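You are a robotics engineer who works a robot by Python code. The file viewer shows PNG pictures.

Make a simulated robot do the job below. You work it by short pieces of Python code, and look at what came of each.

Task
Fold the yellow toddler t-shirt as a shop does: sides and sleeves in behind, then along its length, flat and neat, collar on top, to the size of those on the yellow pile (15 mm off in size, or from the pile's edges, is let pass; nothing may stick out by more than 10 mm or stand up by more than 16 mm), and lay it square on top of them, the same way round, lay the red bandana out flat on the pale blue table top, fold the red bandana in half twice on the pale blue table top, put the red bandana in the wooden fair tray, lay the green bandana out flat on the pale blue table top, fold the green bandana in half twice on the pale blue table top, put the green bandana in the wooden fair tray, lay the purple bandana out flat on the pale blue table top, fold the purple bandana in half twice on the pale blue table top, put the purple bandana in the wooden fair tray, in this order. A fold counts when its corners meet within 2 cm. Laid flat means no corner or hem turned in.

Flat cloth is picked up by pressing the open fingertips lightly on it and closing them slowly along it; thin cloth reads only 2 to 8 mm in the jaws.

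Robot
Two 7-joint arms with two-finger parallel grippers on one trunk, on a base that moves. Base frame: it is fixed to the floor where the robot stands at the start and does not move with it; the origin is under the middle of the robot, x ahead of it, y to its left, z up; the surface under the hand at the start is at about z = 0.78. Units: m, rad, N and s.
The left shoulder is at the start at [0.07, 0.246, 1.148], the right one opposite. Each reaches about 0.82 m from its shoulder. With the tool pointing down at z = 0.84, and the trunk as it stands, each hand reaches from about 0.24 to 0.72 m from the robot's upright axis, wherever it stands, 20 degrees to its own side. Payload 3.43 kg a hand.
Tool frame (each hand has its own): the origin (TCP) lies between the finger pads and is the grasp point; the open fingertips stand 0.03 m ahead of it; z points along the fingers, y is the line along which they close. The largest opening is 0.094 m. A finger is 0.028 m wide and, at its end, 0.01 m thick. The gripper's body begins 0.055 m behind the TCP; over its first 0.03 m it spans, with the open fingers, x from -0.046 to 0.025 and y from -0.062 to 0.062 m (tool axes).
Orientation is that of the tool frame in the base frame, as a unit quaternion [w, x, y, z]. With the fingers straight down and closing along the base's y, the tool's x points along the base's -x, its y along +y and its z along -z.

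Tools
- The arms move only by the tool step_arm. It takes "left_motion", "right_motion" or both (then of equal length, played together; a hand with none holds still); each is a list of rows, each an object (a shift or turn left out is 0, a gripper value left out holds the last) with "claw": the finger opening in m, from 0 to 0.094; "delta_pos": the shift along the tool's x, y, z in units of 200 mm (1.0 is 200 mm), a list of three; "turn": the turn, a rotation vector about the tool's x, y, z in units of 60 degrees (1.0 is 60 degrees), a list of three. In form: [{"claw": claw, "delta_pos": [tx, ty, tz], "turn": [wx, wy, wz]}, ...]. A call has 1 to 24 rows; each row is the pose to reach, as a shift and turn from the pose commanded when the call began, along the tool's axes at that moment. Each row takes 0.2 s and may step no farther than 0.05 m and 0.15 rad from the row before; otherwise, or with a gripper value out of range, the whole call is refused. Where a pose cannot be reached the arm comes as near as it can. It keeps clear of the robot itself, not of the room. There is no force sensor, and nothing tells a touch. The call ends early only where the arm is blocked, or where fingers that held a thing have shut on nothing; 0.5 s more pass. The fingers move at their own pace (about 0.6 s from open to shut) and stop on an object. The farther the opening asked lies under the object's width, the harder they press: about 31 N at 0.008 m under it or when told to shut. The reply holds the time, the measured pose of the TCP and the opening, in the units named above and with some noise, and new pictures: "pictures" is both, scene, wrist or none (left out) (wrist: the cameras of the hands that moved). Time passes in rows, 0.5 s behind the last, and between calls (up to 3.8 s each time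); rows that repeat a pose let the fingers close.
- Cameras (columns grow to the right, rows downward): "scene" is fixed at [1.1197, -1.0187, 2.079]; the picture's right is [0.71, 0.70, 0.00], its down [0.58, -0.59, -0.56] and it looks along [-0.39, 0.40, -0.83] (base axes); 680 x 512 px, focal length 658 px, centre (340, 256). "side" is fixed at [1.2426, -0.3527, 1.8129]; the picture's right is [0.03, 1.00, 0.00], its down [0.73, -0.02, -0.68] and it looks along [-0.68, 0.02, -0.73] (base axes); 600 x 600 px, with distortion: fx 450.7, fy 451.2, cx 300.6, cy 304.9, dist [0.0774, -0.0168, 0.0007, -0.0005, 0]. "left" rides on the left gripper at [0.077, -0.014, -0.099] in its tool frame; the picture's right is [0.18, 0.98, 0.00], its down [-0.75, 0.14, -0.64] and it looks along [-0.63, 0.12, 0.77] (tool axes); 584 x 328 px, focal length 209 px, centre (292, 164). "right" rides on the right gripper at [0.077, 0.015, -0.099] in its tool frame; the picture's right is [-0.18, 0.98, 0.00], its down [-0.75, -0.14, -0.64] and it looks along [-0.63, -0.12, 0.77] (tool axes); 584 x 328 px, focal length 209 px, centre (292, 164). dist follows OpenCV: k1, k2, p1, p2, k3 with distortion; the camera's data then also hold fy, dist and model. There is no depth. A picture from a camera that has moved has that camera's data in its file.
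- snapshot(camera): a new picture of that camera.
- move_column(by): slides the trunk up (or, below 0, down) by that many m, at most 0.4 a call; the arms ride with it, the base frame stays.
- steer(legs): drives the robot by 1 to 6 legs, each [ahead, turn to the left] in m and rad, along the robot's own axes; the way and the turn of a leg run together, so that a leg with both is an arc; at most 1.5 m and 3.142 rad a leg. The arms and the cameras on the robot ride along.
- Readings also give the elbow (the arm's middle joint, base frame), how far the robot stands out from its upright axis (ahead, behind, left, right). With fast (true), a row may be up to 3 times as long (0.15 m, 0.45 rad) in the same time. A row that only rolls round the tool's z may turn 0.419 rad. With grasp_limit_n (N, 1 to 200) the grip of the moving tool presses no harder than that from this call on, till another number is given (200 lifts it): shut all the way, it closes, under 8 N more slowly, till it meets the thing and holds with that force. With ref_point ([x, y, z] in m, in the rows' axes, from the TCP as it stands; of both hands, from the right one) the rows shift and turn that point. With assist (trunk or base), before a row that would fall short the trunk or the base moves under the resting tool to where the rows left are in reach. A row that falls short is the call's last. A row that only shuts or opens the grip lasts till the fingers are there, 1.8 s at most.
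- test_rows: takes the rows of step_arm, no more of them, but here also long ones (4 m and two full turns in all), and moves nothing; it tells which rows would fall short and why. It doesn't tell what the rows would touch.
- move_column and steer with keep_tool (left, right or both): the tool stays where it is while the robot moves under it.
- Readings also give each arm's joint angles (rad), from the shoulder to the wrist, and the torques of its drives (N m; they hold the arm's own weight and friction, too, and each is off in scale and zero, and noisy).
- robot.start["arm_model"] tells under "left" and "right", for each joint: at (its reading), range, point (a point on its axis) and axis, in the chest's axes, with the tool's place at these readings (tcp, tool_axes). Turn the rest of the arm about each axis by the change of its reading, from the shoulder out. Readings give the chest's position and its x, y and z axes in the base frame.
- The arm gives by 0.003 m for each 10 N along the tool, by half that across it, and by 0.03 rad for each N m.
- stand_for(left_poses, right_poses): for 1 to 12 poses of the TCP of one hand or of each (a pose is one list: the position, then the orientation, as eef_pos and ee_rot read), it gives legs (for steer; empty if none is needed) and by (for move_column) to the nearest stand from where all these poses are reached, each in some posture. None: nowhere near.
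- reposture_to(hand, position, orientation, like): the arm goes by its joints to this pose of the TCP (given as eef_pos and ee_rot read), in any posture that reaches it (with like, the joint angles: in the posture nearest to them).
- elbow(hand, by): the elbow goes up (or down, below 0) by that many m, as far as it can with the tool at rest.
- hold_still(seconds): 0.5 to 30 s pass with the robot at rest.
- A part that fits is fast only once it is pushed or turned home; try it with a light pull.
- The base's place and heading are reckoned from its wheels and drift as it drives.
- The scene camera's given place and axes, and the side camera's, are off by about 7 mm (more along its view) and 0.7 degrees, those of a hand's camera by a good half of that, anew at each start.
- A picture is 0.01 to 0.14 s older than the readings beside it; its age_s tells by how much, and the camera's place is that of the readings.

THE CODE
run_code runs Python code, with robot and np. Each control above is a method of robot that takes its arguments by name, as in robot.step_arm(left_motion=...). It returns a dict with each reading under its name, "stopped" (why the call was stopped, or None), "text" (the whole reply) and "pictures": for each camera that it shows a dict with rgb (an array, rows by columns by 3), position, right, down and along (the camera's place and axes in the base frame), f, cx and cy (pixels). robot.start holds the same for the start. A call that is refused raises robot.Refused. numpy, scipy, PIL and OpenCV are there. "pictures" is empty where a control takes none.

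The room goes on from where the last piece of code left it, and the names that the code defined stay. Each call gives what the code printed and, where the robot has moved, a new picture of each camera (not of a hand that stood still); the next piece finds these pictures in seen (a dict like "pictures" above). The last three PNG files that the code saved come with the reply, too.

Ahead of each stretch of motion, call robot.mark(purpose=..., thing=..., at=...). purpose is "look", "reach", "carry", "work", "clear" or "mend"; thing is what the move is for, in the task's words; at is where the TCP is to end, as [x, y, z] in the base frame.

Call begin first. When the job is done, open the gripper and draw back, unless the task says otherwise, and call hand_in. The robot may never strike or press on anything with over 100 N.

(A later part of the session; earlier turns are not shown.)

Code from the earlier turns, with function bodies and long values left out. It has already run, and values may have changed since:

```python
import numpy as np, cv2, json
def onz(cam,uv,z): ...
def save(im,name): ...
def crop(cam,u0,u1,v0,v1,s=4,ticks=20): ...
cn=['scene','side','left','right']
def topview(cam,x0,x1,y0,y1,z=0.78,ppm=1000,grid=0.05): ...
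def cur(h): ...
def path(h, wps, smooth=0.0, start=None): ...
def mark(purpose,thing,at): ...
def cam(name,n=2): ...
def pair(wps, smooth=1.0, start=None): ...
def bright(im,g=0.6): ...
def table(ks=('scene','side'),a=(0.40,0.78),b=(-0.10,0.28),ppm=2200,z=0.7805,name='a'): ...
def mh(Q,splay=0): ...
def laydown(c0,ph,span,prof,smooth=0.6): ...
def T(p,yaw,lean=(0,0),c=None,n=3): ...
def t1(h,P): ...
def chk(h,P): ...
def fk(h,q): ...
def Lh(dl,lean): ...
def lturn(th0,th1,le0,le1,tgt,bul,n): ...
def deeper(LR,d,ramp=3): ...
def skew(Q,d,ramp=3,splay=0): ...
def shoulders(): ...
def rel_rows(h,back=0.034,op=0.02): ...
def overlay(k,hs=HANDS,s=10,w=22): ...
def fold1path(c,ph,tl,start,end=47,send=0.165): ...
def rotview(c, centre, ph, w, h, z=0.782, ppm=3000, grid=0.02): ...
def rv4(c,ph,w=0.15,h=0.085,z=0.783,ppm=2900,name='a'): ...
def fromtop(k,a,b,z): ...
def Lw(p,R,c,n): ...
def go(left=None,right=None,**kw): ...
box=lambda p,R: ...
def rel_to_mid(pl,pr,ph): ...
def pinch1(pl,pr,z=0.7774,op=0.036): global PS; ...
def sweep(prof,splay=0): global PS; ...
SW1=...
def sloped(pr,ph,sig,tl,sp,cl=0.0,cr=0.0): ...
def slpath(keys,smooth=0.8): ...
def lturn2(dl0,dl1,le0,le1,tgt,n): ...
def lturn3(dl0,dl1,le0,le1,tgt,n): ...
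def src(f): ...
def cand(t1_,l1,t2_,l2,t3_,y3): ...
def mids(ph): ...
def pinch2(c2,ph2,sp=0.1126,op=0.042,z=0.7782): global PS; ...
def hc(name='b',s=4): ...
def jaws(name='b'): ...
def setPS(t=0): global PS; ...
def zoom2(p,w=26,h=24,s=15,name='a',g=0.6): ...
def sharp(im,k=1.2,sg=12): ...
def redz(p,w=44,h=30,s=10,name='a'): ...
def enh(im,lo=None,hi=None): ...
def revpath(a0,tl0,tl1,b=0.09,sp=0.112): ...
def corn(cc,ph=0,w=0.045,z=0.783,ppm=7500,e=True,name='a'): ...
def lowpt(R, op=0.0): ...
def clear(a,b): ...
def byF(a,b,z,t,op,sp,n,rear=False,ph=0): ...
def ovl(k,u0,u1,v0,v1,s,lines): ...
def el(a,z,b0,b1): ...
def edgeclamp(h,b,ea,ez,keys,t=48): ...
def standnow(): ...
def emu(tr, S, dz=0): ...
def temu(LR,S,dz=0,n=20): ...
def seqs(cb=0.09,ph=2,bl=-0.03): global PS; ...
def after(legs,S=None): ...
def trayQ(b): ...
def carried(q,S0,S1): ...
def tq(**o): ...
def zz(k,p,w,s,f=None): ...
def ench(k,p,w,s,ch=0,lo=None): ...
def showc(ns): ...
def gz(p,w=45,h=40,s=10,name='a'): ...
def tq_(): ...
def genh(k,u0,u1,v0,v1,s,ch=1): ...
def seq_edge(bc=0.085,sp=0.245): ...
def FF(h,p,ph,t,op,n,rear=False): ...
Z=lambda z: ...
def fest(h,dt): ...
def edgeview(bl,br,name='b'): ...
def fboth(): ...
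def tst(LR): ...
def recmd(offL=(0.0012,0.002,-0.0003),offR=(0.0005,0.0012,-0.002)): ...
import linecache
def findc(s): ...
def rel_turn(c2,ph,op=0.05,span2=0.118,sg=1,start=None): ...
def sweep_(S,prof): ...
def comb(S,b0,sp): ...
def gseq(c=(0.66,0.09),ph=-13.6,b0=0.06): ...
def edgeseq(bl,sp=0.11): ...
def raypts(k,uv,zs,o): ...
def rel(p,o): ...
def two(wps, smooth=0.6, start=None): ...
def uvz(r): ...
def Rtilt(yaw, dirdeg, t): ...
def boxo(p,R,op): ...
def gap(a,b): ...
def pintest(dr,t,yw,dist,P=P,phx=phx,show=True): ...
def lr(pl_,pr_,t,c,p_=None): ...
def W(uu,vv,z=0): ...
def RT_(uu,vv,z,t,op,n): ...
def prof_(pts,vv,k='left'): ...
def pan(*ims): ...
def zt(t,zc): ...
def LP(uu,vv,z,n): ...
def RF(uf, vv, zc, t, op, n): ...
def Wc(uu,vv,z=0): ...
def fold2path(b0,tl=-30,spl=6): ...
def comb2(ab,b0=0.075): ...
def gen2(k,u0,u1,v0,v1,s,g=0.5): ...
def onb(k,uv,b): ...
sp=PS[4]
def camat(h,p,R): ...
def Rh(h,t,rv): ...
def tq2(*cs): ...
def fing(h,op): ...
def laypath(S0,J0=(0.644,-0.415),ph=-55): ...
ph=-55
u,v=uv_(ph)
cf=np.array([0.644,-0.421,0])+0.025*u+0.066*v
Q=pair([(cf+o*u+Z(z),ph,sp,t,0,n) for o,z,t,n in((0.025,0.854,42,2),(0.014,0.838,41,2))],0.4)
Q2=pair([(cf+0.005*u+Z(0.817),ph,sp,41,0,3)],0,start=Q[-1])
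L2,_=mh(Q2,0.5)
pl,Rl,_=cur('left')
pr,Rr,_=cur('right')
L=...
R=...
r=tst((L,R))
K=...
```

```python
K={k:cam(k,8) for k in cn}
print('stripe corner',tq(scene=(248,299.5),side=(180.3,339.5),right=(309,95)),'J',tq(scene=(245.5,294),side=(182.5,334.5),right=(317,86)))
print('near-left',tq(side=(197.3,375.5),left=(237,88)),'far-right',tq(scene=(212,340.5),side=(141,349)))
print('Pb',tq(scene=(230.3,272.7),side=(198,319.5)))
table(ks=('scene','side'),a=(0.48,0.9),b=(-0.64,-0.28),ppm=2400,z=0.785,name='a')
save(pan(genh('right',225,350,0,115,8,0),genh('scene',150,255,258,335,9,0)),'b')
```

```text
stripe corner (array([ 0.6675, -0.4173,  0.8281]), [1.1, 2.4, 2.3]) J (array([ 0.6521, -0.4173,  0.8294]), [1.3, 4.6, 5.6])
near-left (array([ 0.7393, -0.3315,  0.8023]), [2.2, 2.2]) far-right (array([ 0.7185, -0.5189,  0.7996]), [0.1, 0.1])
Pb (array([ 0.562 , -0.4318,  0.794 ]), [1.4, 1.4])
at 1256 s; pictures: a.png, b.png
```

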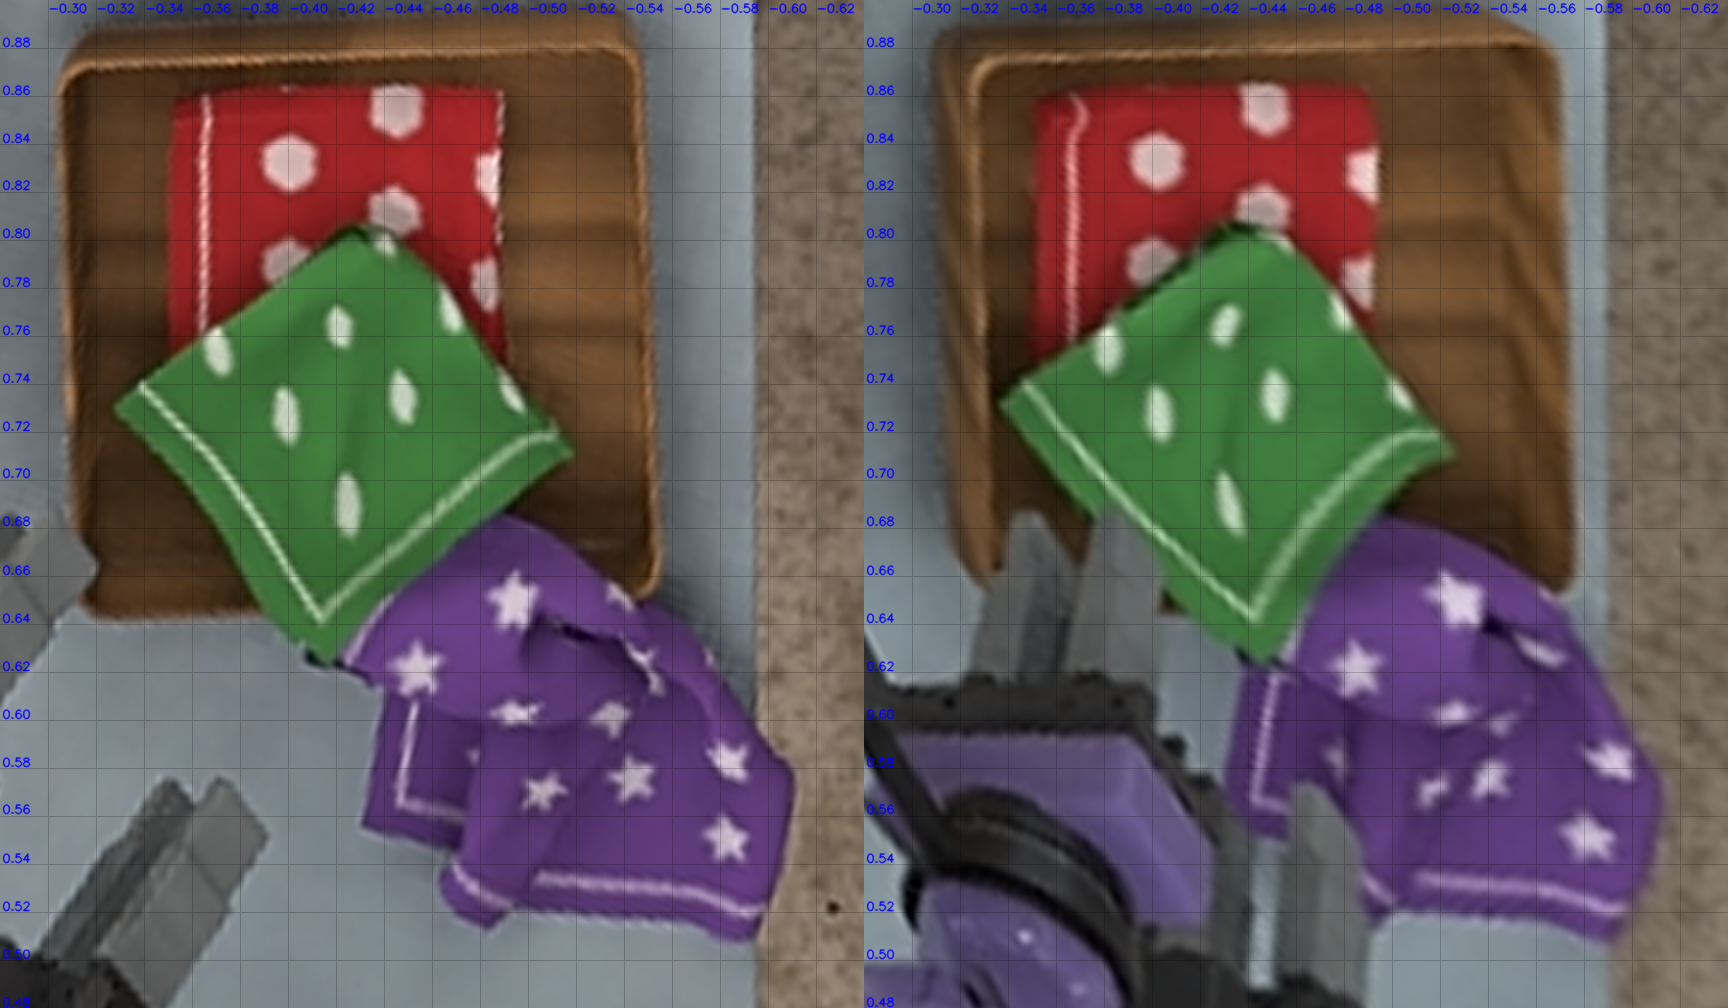

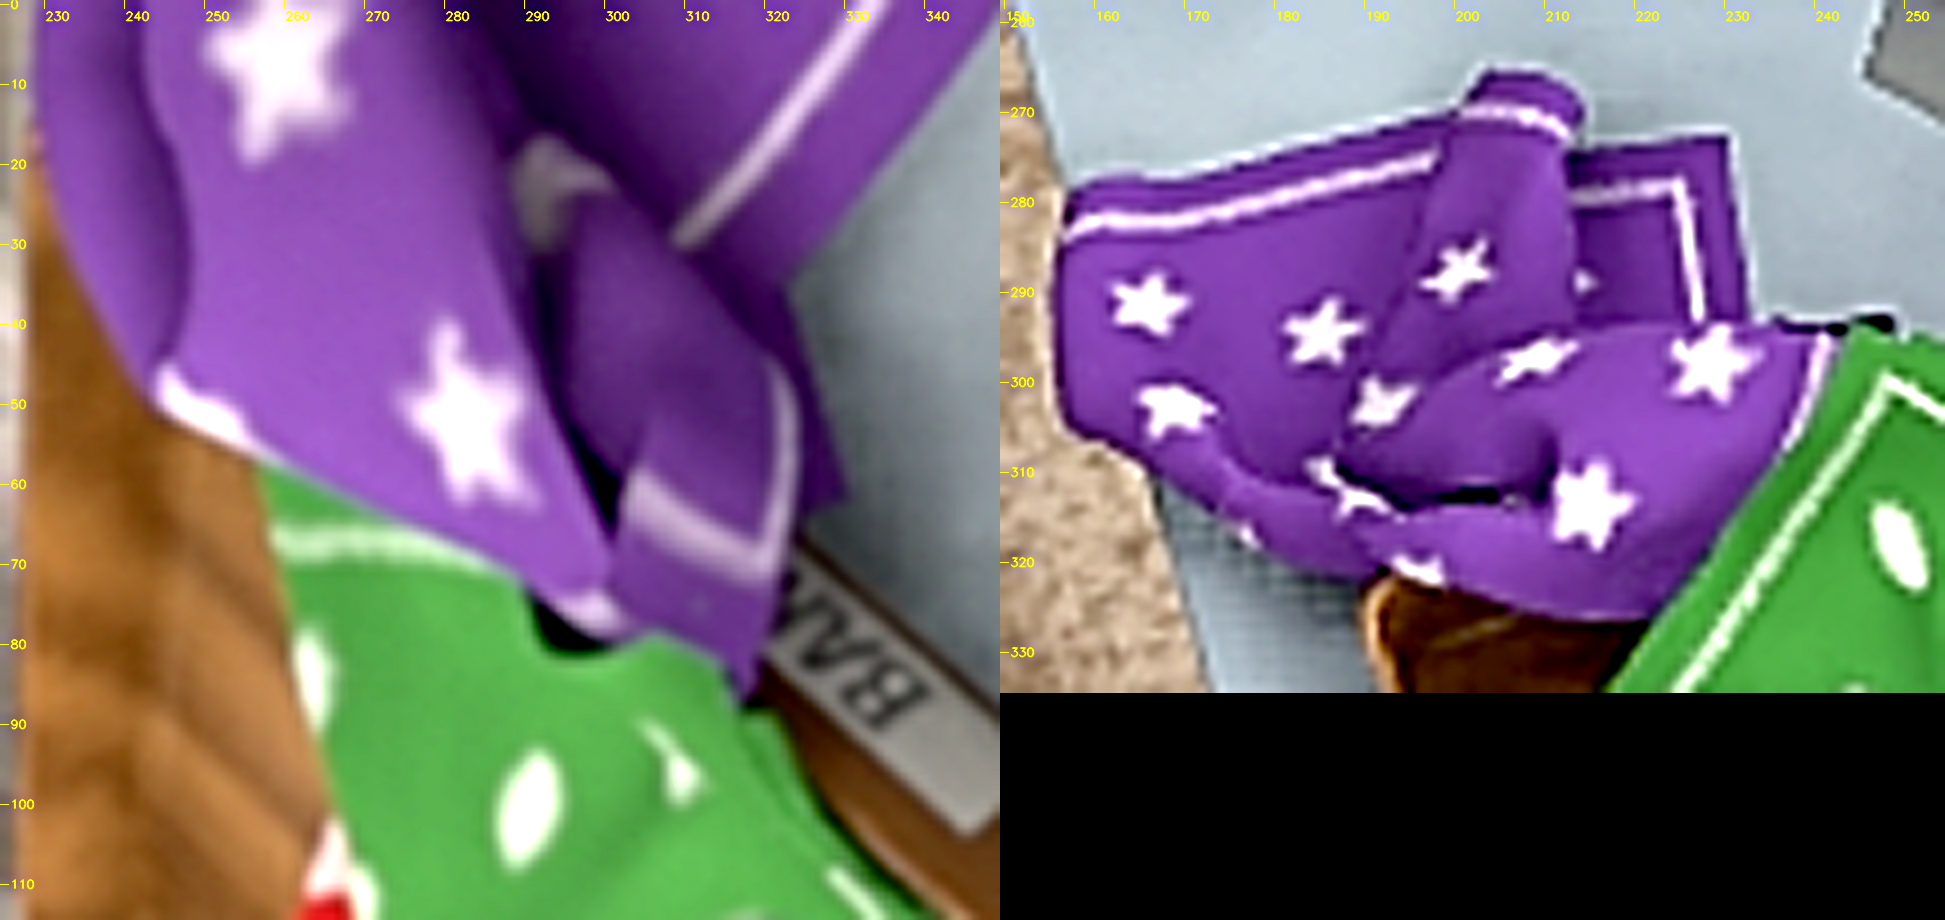

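```python
for f in (fold1path,sweep_,pinch1,pinch2,comb,laydown,lr,t1,Lw,clear):
    print(src(f))
print(SW1)
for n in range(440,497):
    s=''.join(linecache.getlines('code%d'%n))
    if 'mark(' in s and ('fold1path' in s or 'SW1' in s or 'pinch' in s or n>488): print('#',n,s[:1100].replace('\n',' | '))
```

```text
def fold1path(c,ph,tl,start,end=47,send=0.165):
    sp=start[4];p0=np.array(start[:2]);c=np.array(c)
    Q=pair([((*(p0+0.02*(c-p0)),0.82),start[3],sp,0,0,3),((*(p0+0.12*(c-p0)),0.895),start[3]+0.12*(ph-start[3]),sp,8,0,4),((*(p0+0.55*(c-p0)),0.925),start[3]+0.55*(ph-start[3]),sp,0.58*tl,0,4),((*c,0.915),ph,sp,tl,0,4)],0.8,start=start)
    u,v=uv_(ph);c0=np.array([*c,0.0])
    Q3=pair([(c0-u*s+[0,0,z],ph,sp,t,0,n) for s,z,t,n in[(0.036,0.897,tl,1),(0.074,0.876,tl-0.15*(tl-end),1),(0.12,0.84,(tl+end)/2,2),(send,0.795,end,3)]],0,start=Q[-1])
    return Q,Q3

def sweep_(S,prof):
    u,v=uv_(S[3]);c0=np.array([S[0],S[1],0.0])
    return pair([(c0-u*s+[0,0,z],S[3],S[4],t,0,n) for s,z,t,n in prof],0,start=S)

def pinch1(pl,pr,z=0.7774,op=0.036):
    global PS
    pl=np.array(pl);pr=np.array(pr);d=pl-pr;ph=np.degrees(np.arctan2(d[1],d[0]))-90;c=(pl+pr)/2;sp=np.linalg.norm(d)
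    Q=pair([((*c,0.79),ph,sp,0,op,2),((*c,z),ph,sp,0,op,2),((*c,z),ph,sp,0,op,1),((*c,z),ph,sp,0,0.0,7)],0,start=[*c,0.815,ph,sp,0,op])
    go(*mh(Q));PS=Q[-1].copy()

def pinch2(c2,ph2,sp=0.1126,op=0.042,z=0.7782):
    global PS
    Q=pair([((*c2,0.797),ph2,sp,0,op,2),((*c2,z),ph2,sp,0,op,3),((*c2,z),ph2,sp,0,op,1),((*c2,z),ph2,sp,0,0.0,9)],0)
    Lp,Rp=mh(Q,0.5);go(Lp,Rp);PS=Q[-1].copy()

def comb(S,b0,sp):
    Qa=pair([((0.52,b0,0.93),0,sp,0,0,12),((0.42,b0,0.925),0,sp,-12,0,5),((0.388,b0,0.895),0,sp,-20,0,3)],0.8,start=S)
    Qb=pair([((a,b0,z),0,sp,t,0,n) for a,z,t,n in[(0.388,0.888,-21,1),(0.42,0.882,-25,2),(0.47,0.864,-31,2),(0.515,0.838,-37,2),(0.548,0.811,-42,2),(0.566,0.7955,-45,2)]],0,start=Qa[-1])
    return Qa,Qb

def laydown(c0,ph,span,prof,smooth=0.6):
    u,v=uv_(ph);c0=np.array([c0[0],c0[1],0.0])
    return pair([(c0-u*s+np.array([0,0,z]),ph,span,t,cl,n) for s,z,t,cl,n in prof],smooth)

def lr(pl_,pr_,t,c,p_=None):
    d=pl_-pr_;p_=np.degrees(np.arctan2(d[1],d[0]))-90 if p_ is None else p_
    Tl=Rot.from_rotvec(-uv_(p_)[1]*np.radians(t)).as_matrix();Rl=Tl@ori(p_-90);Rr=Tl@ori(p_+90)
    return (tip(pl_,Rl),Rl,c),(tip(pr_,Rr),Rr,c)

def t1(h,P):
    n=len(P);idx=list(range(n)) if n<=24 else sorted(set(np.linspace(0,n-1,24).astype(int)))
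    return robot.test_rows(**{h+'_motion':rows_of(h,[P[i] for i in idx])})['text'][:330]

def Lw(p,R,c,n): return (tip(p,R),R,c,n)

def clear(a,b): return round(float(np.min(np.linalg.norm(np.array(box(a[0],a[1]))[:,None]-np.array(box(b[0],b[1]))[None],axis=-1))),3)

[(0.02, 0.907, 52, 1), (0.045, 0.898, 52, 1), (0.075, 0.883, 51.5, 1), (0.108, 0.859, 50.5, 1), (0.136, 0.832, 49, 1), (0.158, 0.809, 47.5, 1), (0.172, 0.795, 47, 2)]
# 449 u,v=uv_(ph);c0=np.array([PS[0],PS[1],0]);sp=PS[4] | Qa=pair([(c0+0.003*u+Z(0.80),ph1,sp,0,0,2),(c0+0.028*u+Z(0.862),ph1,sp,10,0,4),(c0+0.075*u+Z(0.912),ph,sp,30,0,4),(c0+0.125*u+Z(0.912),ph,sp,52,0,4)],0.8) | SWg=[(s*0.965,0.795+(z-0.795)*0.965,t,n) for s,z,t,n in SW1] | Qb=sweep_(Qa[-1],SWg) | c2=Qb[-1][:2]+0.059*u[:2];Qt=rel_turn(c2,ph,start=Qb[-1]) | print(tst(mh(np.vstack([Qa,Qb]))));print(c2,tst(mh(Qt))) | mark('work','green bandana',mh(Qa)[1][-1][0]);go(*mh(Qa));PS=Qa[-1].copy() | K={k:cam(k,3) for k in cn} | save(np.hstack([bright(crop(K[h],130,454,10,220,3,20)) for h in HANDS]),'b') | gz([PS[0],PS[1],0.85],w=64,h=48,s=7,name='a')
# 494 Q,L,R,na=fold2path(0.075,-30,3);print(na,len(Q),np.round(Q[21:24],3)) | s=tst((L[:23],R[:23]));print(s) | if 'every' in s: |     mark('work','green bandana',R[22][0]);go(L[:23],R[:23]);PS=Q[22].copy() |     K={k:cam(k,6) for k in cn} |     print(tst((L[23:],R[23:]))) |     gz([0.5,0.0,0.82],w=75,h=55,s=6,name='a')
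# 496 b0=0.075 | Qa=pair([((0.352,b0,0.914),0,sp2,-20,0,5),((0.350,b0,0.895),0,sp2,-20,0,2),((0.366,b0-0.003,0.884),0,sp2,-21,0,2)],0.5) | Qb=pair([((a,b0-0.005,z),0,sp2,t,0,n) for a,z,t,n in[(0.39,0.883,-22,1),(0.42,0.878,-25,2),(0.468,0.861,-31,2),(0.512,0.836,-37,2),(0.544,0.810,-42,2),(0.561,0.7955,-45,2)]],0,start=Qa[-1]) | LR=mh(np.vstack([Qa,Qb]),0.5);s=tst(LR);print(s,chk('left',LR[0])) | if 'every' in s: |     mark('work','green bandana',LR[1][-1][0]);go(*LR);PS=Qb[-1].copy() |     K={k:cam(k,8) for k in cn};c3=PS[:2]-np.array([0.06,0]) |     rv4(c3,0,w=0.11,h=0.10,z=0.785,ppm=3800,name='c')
at 1256 s; pictures: none, as the robot has not moved
```

```python
def foldsim(S):
    S0=standnow();q0=carried([0.69,-0.355,0.895,-55,0.116,41,0.02],S0,S)
    Q1=pair([((0.555,-0.285,0.82),0,0.225,0,0.03,4),((0.555,-0.285,0.778),0,0.225,0,0.03,1),((0.63,-0.285,0.912),0,0.225,30,0,3),((0.72,-0.285,0.925),0,0.225,52,0,3),((0.63,-0.285,0.87),0,0.225,50,0,2),((0.55,-0.285,0.795),0,0.225,47,0,2),((0.52,-0.285,0.80),0,0.225,47,0,1),((0.55,-0.285,0.85),-30,0.18,6,0,3),((0.62,-0.285,0.80),-90,0.11,0,0,4)],0,start=q0)
    return Q1
for S in ((0.19,0.0,-37),(0.2,-0.02,-28),(0.15,-0.22,-18)):
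    Q1=foldsim(S);print(S,len(Q1),temu(mh(Q1,0.3),S,n=24))
```

```text
(0.19, 0.0, -37) 23 every row is in reach
(0.2, -0.02, -28) 23 every row is in reach
(0.15, -0.22, -18) 23 every row is in reach
at 1256 s; pictures: scene, side
```

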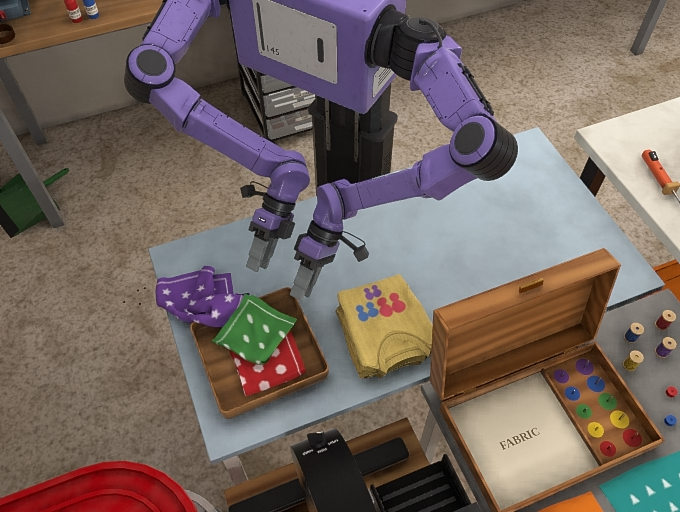

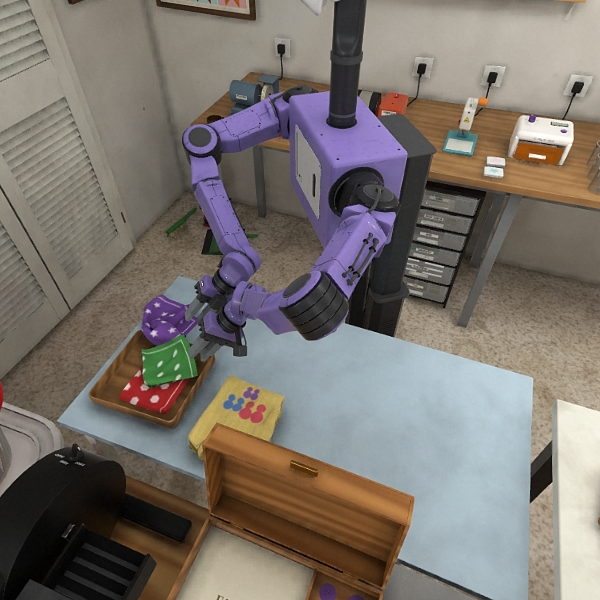

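```python
Lp=path('left',[T((0.69,-0.335,0.885),-115,(12,-14),0.024,5),T((0.663,-0.356,0.838),-87.7,(0,0),0.024,6)],0.6)
Rp=path('right',[T((0.575,-0.44,0.895),52,(12,-16),0.014,5),T((0.515,-0.505,0.875),73,(0,0),0.0,6)],0.6)
r=tst((Lp,Rp));print(r,[gap(a,b) for a,b in zip(Lp,Rp)],chk('left',Lp),chk('right',Rp))
if 'every' in r and min(gap(a,b) for a,b in zip(Lp,Rp))>0.012:
    mark('reach','wooden fair tray',Lp[-1][0]);go(Lp,Rp)
    K={k:cam(k,6) for k in cn}
    save(pan(topview(K['left'],0.61,0.73,-0.44,-0.28,0.817,5000,0.01),bright(crop(K['left'],170,420,20,200,4,20))),'a');save(bright(crop(K['right'],100,480,0,210,5,20)),'b')
```

```text
every row is in reach [0.031, 0.035, 0.038, 0.042, 0.047, 0.054, 0.06, 0.065, 0.07, 0.074, 0.076] [0.01  0.129] [0.016 0.093]
left at [ 0.6638 -0.3531  0.8685] off mm [0.8 2.9 0.5] rot [-0.003 -0.001  0.005] grip 0.0223 q [ 1.62  0.55  0.92  1.73 -1.34 -1.11  0.88]
right at [ 0.5163 -0.5012  0.9042] off mm [ 1.3  3.8 -0.8] rot [-0.004 -0.002  0.017] grip 0.0 q [ 1.47  0.44  1.23  1.58 -1.28 -1.4  -0.63]
at 1259 s; pictures: scene, right, left, side, a.png, b.png
```

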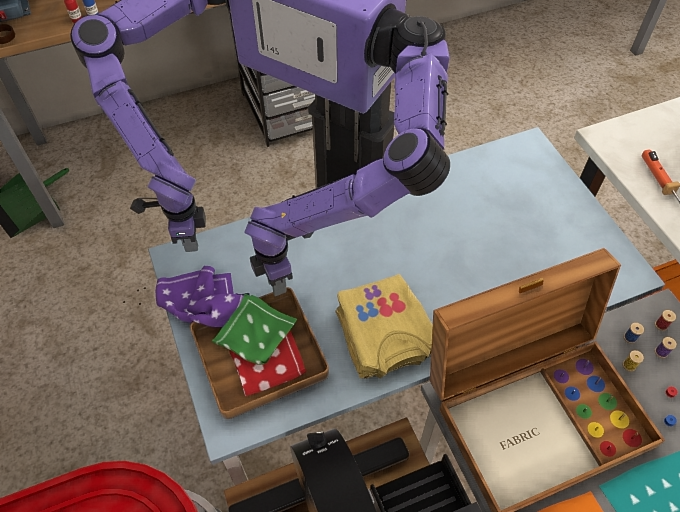

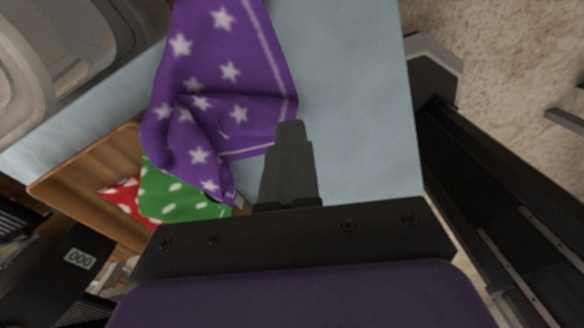

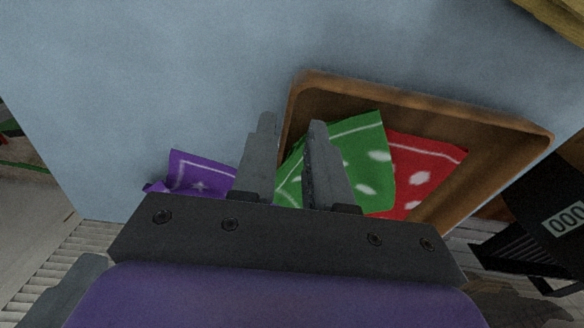

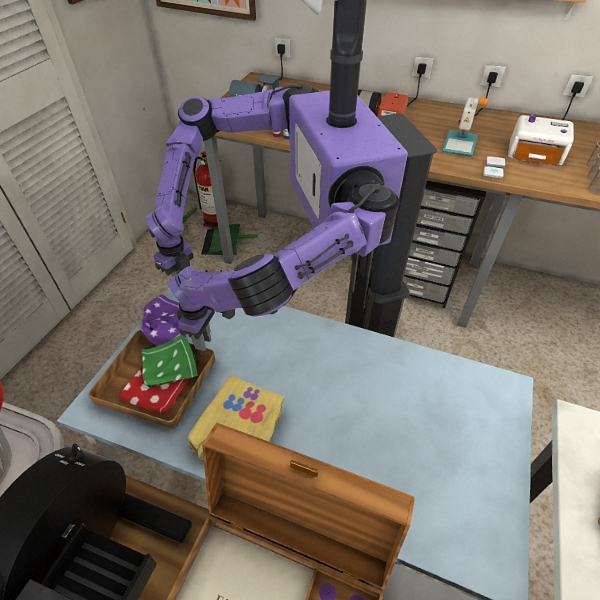

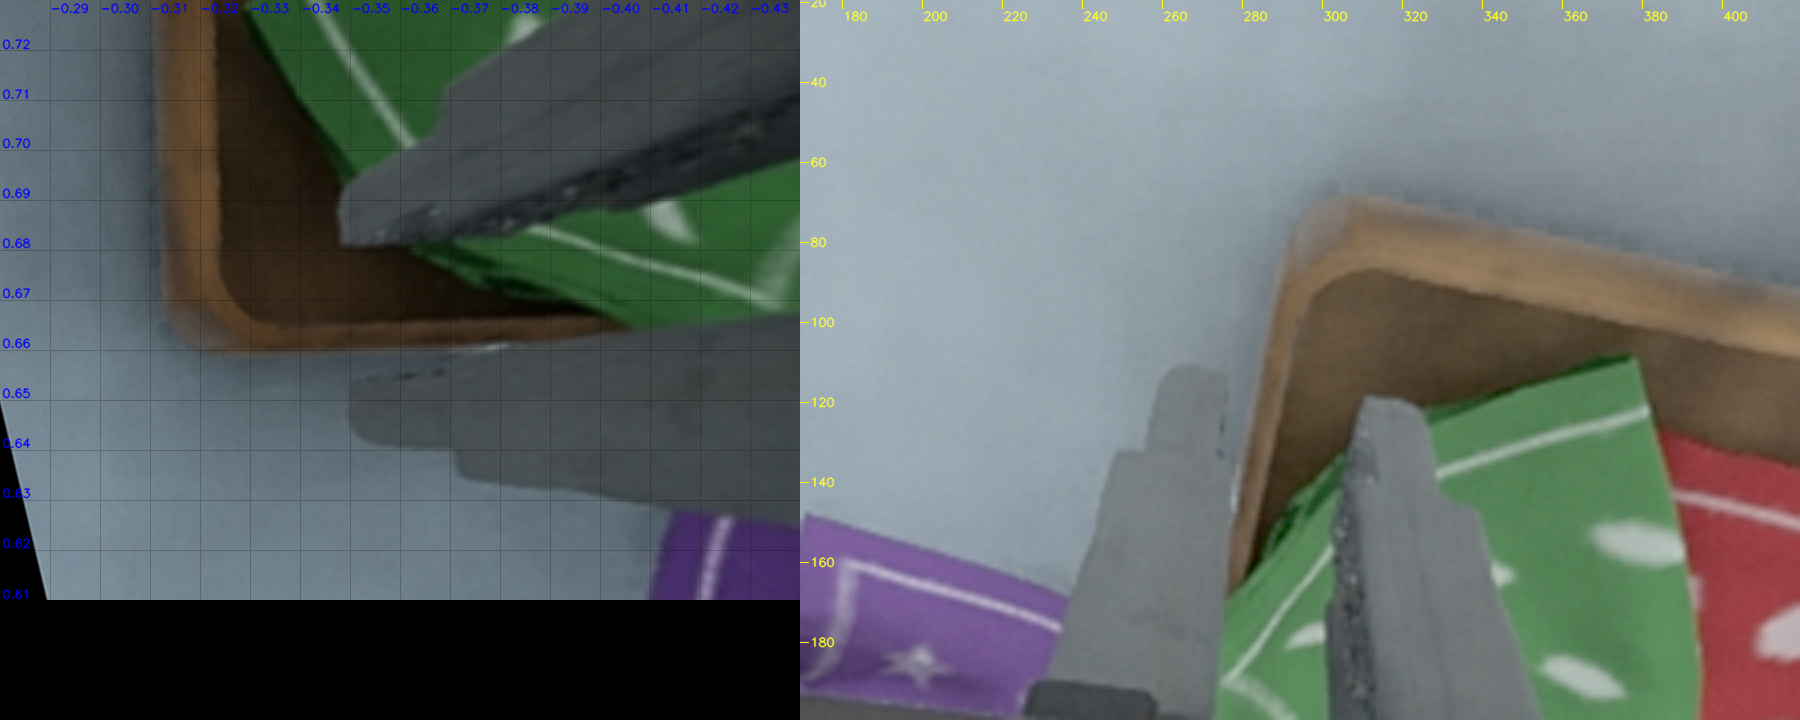

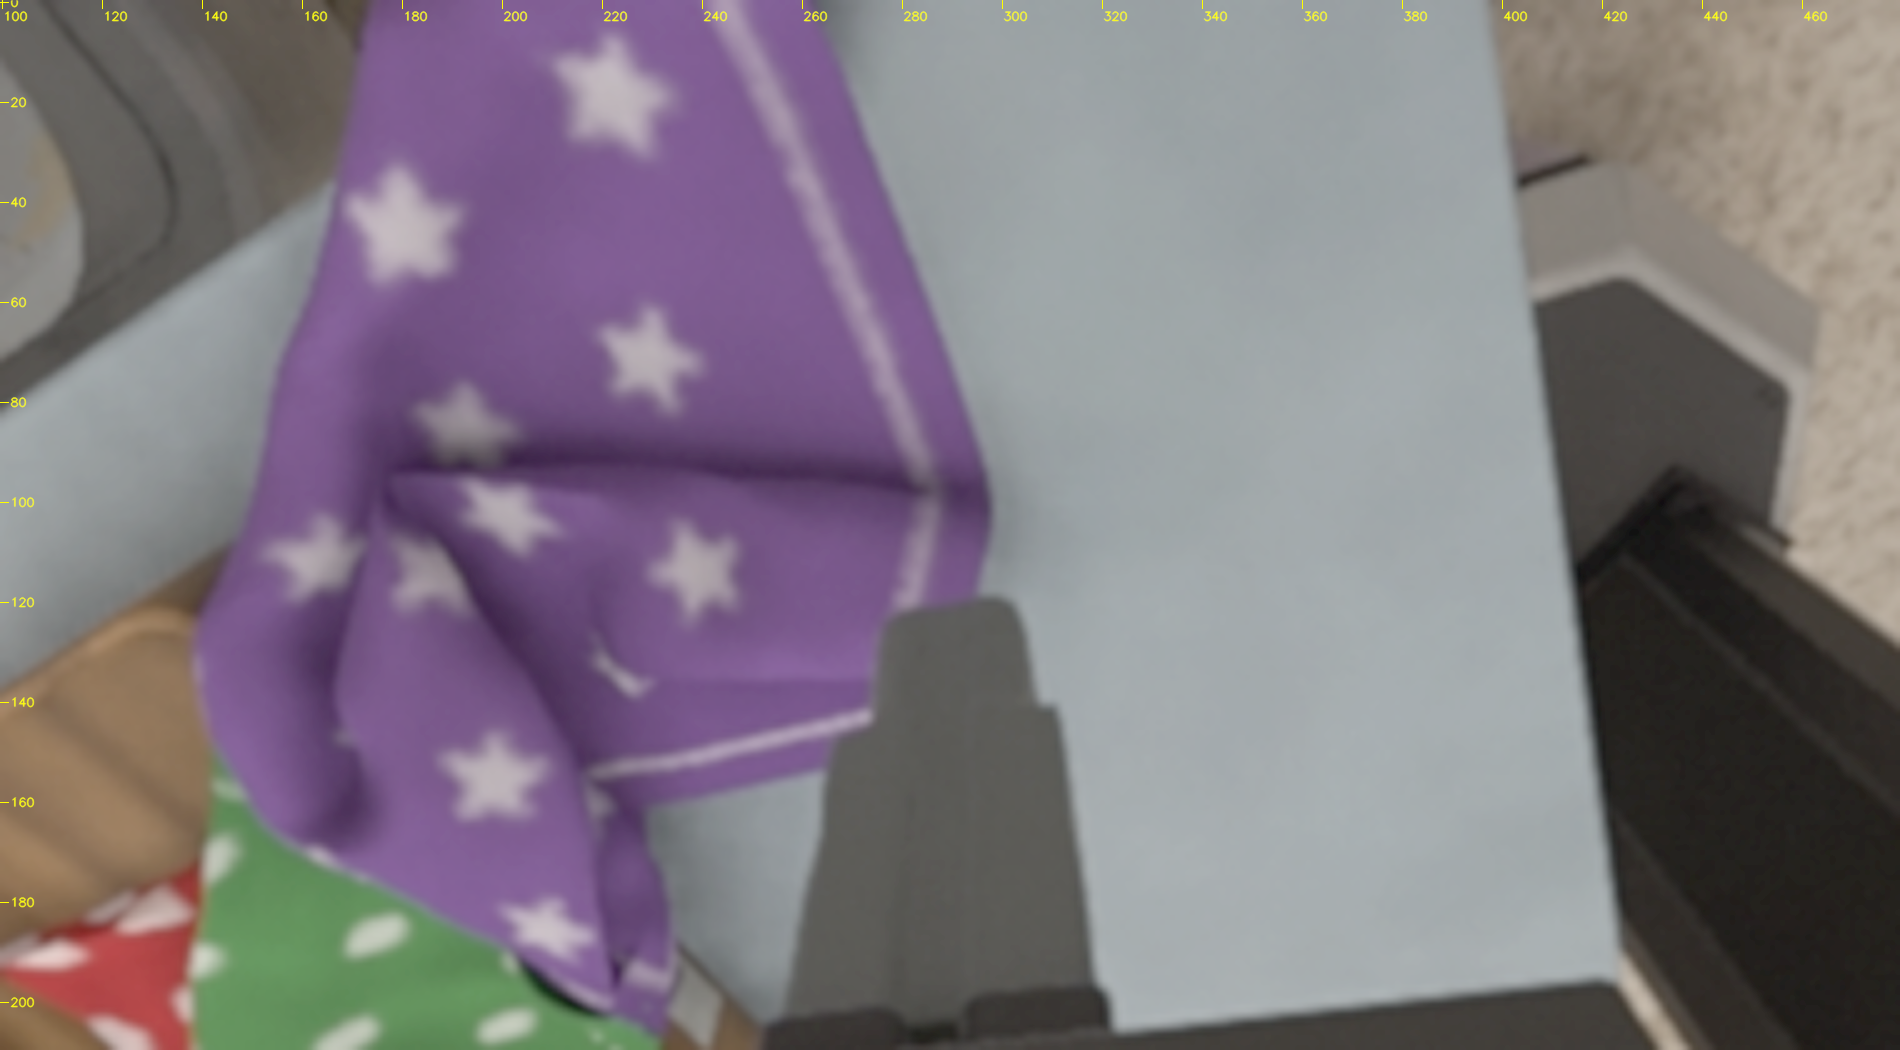

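```python
g0=np.array([0.6612,-0.352,0.803])
Lp=path('left',[T(g0,-87.7,(0,0),0.022,3),T(g0,-87.7,(0,0),0.0,3),T(g0,-87.7,(0,0),0.0,1),T(g0+[0.006,0,0],-87.7,(0,0),0.0,2)],0)
K0=dict(K)
mark('work','wooden fair tray',Lp[-1][0]);go(Lp)
K={k:cam(k,4) for k in cn}
save(np.hstack([topview(KK['scene'],0.80,0.95,-0.58,-0.28,0.817,3000,0.01) for KK in(K0,K)]),'a')
```

```text
left at [ 0.6671 -0.3495  0.8331] off mm [-0.1  2.5  0.1] rot [-0.002  0.001  0.   ] grip 0.0035 q [ 1.55  0.52  0.89  1.66 -1.39 -1.03  0.85]
at 1261 s; pictures: scene, left, side, a.png
```

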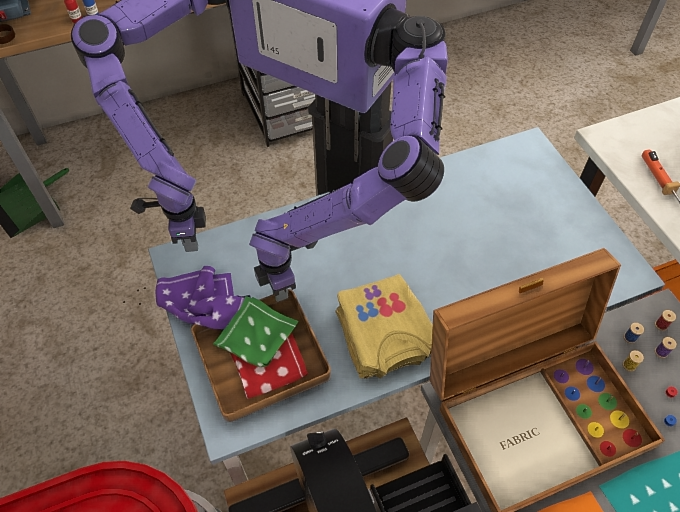

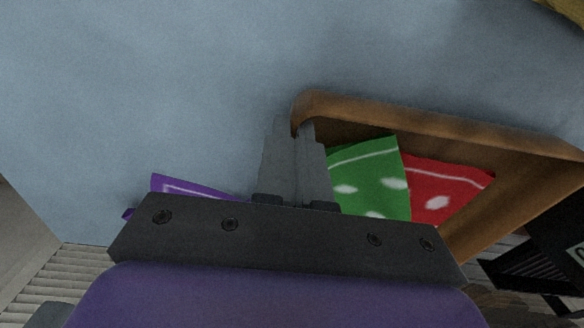

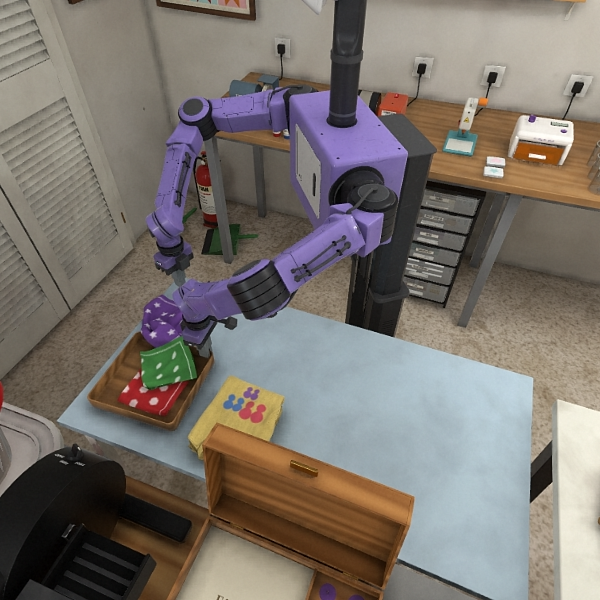

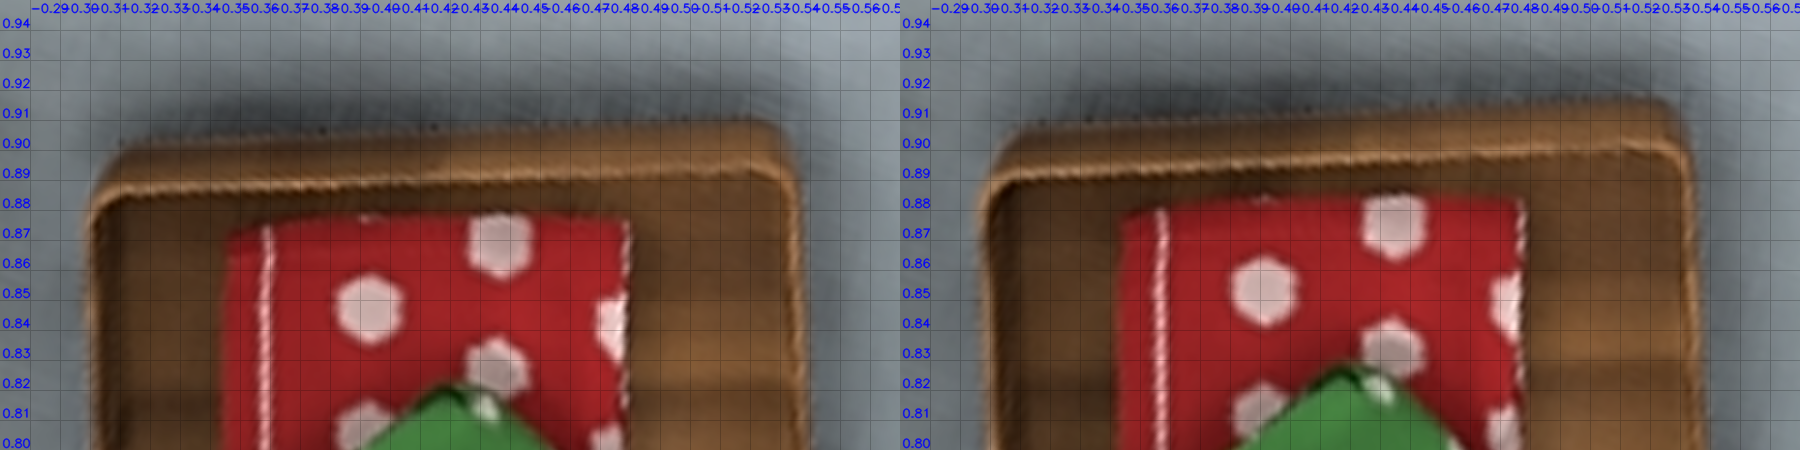

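```python
g1=g0+[0.043,0,0]
Lp=path('left',[T(g1,-87.9,(0,0),0.0,7),T(g1,-87.9,(0,0),0.0,1),T(g1,-87.9,(0,0),0.02,3),T(g1+Z(0.035),-87.9,(0,0),0.02,2)],0)
Lp+=path('left',[T((0.66,-0.36,0.86),-92,(0,0),0.012,2),T((0.585,-0.395,0.84),-100,(0,0),0.0,4)],0.6,start=Lp[-1])
Rp=path('right',[(None,None,None,11),T((0.50,-0.53,0.865),75,(0,0),0.0,8)],0)
r=tst((Lp,Rp));print(r,min(gap(a,b) for a,b in zip(Lp,Rp)))
if 'every' in r:
    mark('work','wooden fair tray',Lp[7][0]);go(Lp,Rp)
    K={k:cam(k,6) for k in cn}
    table(ks=('scene','left','right'),a=(0.47,0.80),b=(-0.63,-0.36),ppm=2300,z=0.785,name='a');save(pan(bright(crop(K['left'],170,440,20,210,3,20)),bright(crop(K['right'],100,400,0,210,3,20))),'b')
```

```text
every row is in reach 0.055
left at [ 0.5855 -0.3926  0.8706] off mm [0.5 2.4 0.6] rot [ 0.001 -0.008  0.003] grip 0.0 q [ 1.58  0.32  0.98  1.66 -1.31 -1.16  0.85]
right at [ 0.5015 -0.5267  0.8945] off mm [ 1.5  3.3 -0.5] rot [-0.004 -0.005  0.02 ] grip 0.0 q [ 1.45  0.49  1.22  1.56 -1.3  -1.38 -0.75]
at 1266 s; pictures: scene, right, left, side, a.png, b.png
```

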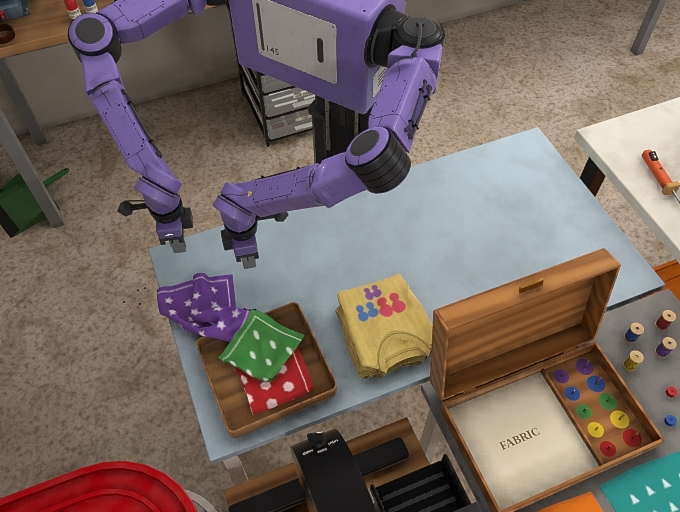

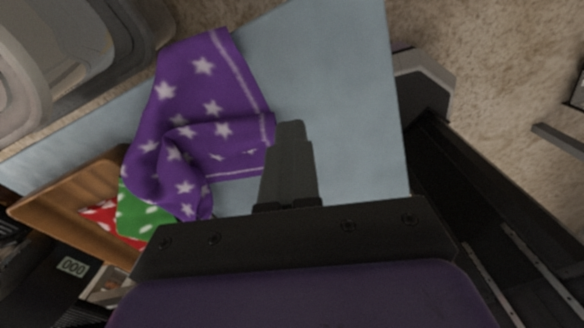

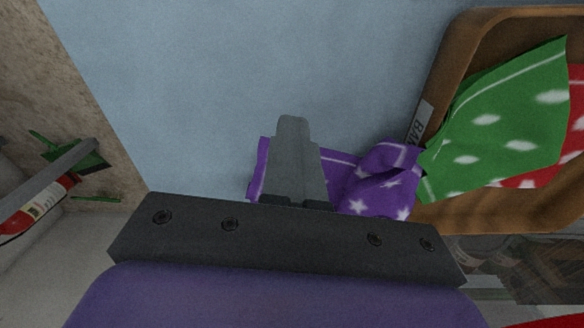

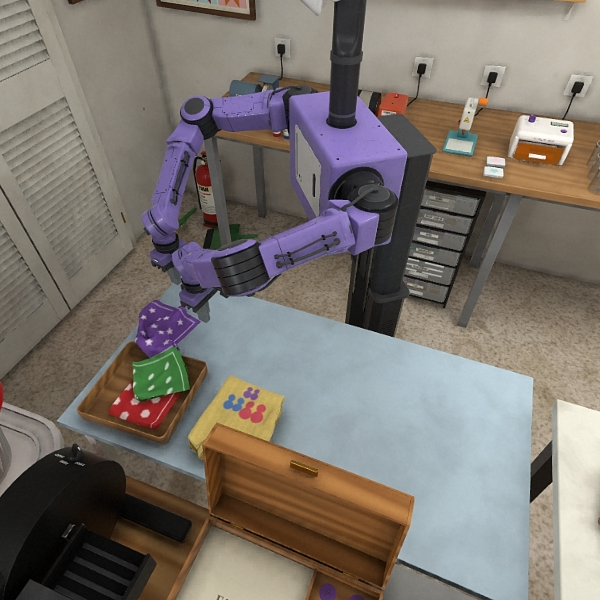

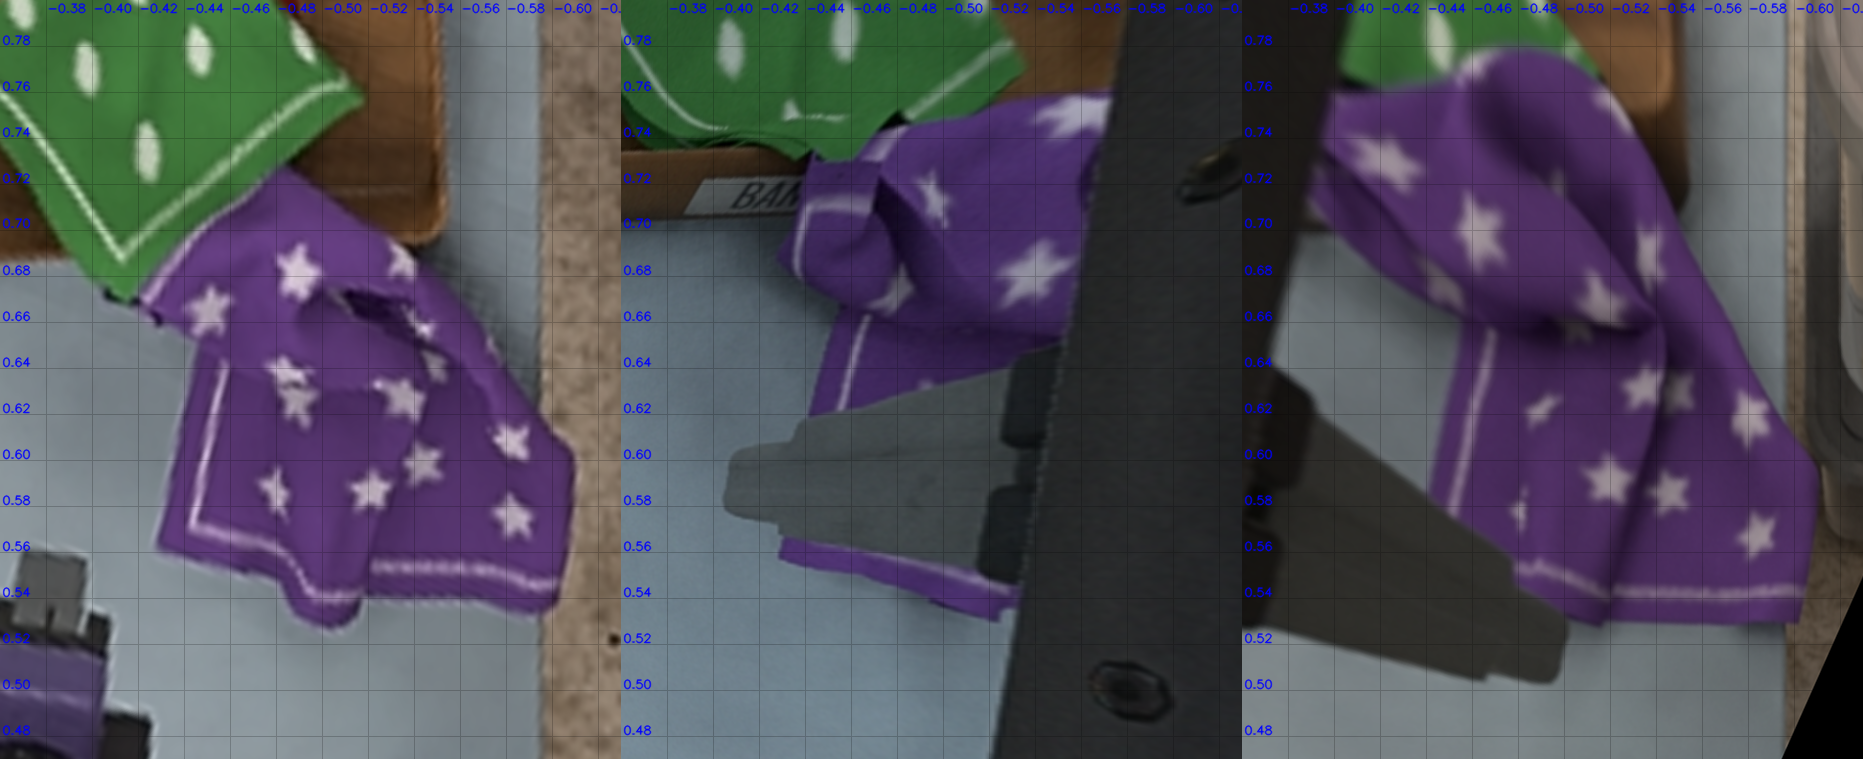

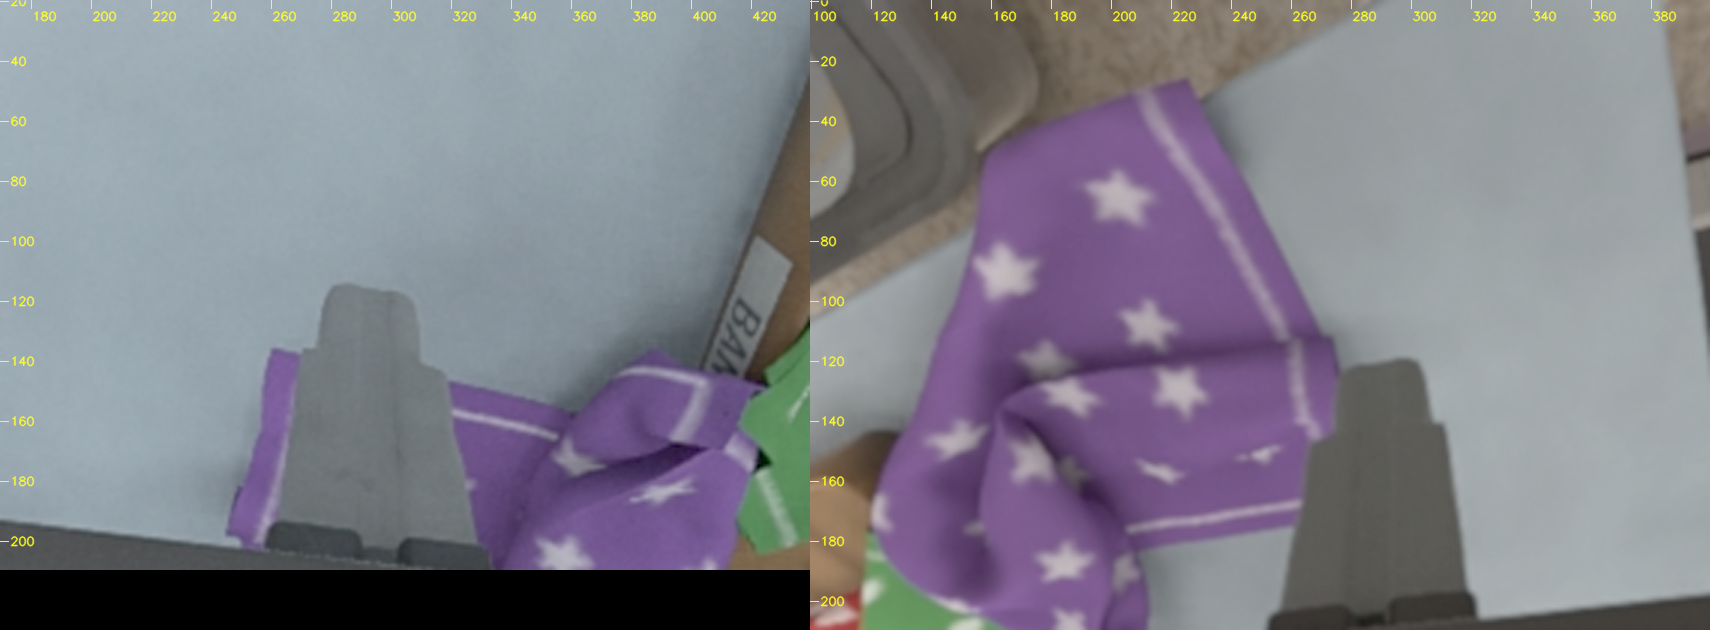

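```python
zl=0.7778
Lp=path('left',[T((0.573,-0.447,0.80),-100,(0,0),0.0,3),T((0.573,-0.448,zl),-100,(0,0),0.0,2),(None,None,None,1)],0)
Lp+=path('left',[T((0.548,-0.39,zl),-100,(0,0),0.0,4),T((0.545,-0.30,zl),-110,(0,0),0.0,5),T((0.585,-0.225,zl),-128,(0,0),0.0,5)],0.8,start=Lp[-1])
r=t1('left',Lp);print(r,min(gap(a,cur('right')) for a in Lp))
if 'every' in r:
    mark('work','purple bandana',Lp[-1][0]);go(Lp)
    K={k:cam(k,4) for k in cn}
    table(ks=('scene','right'),a=(0.44,0.80),b=(-0.62,-0.16),ppm=2000,z=0.785,name='a');save(pan(bright(crop(K['left'],100,440,20,210,3,20)),bright(crop(K['right'],80,400,0,210,3,20))),'b')
```

```text
every row is in reach 0.012
left at [ 0.5842 -0.2243  0.8111] off mm [-0.8  0.7  3.3] rot [-0.009 -0.002  0.004] grip 0.0 q [ 1.58  0.57  0.66  2.1  -1.89 -0.96  0.7 ]
at 1271 s; pictures: scene, left, side, a.png, b.png
```

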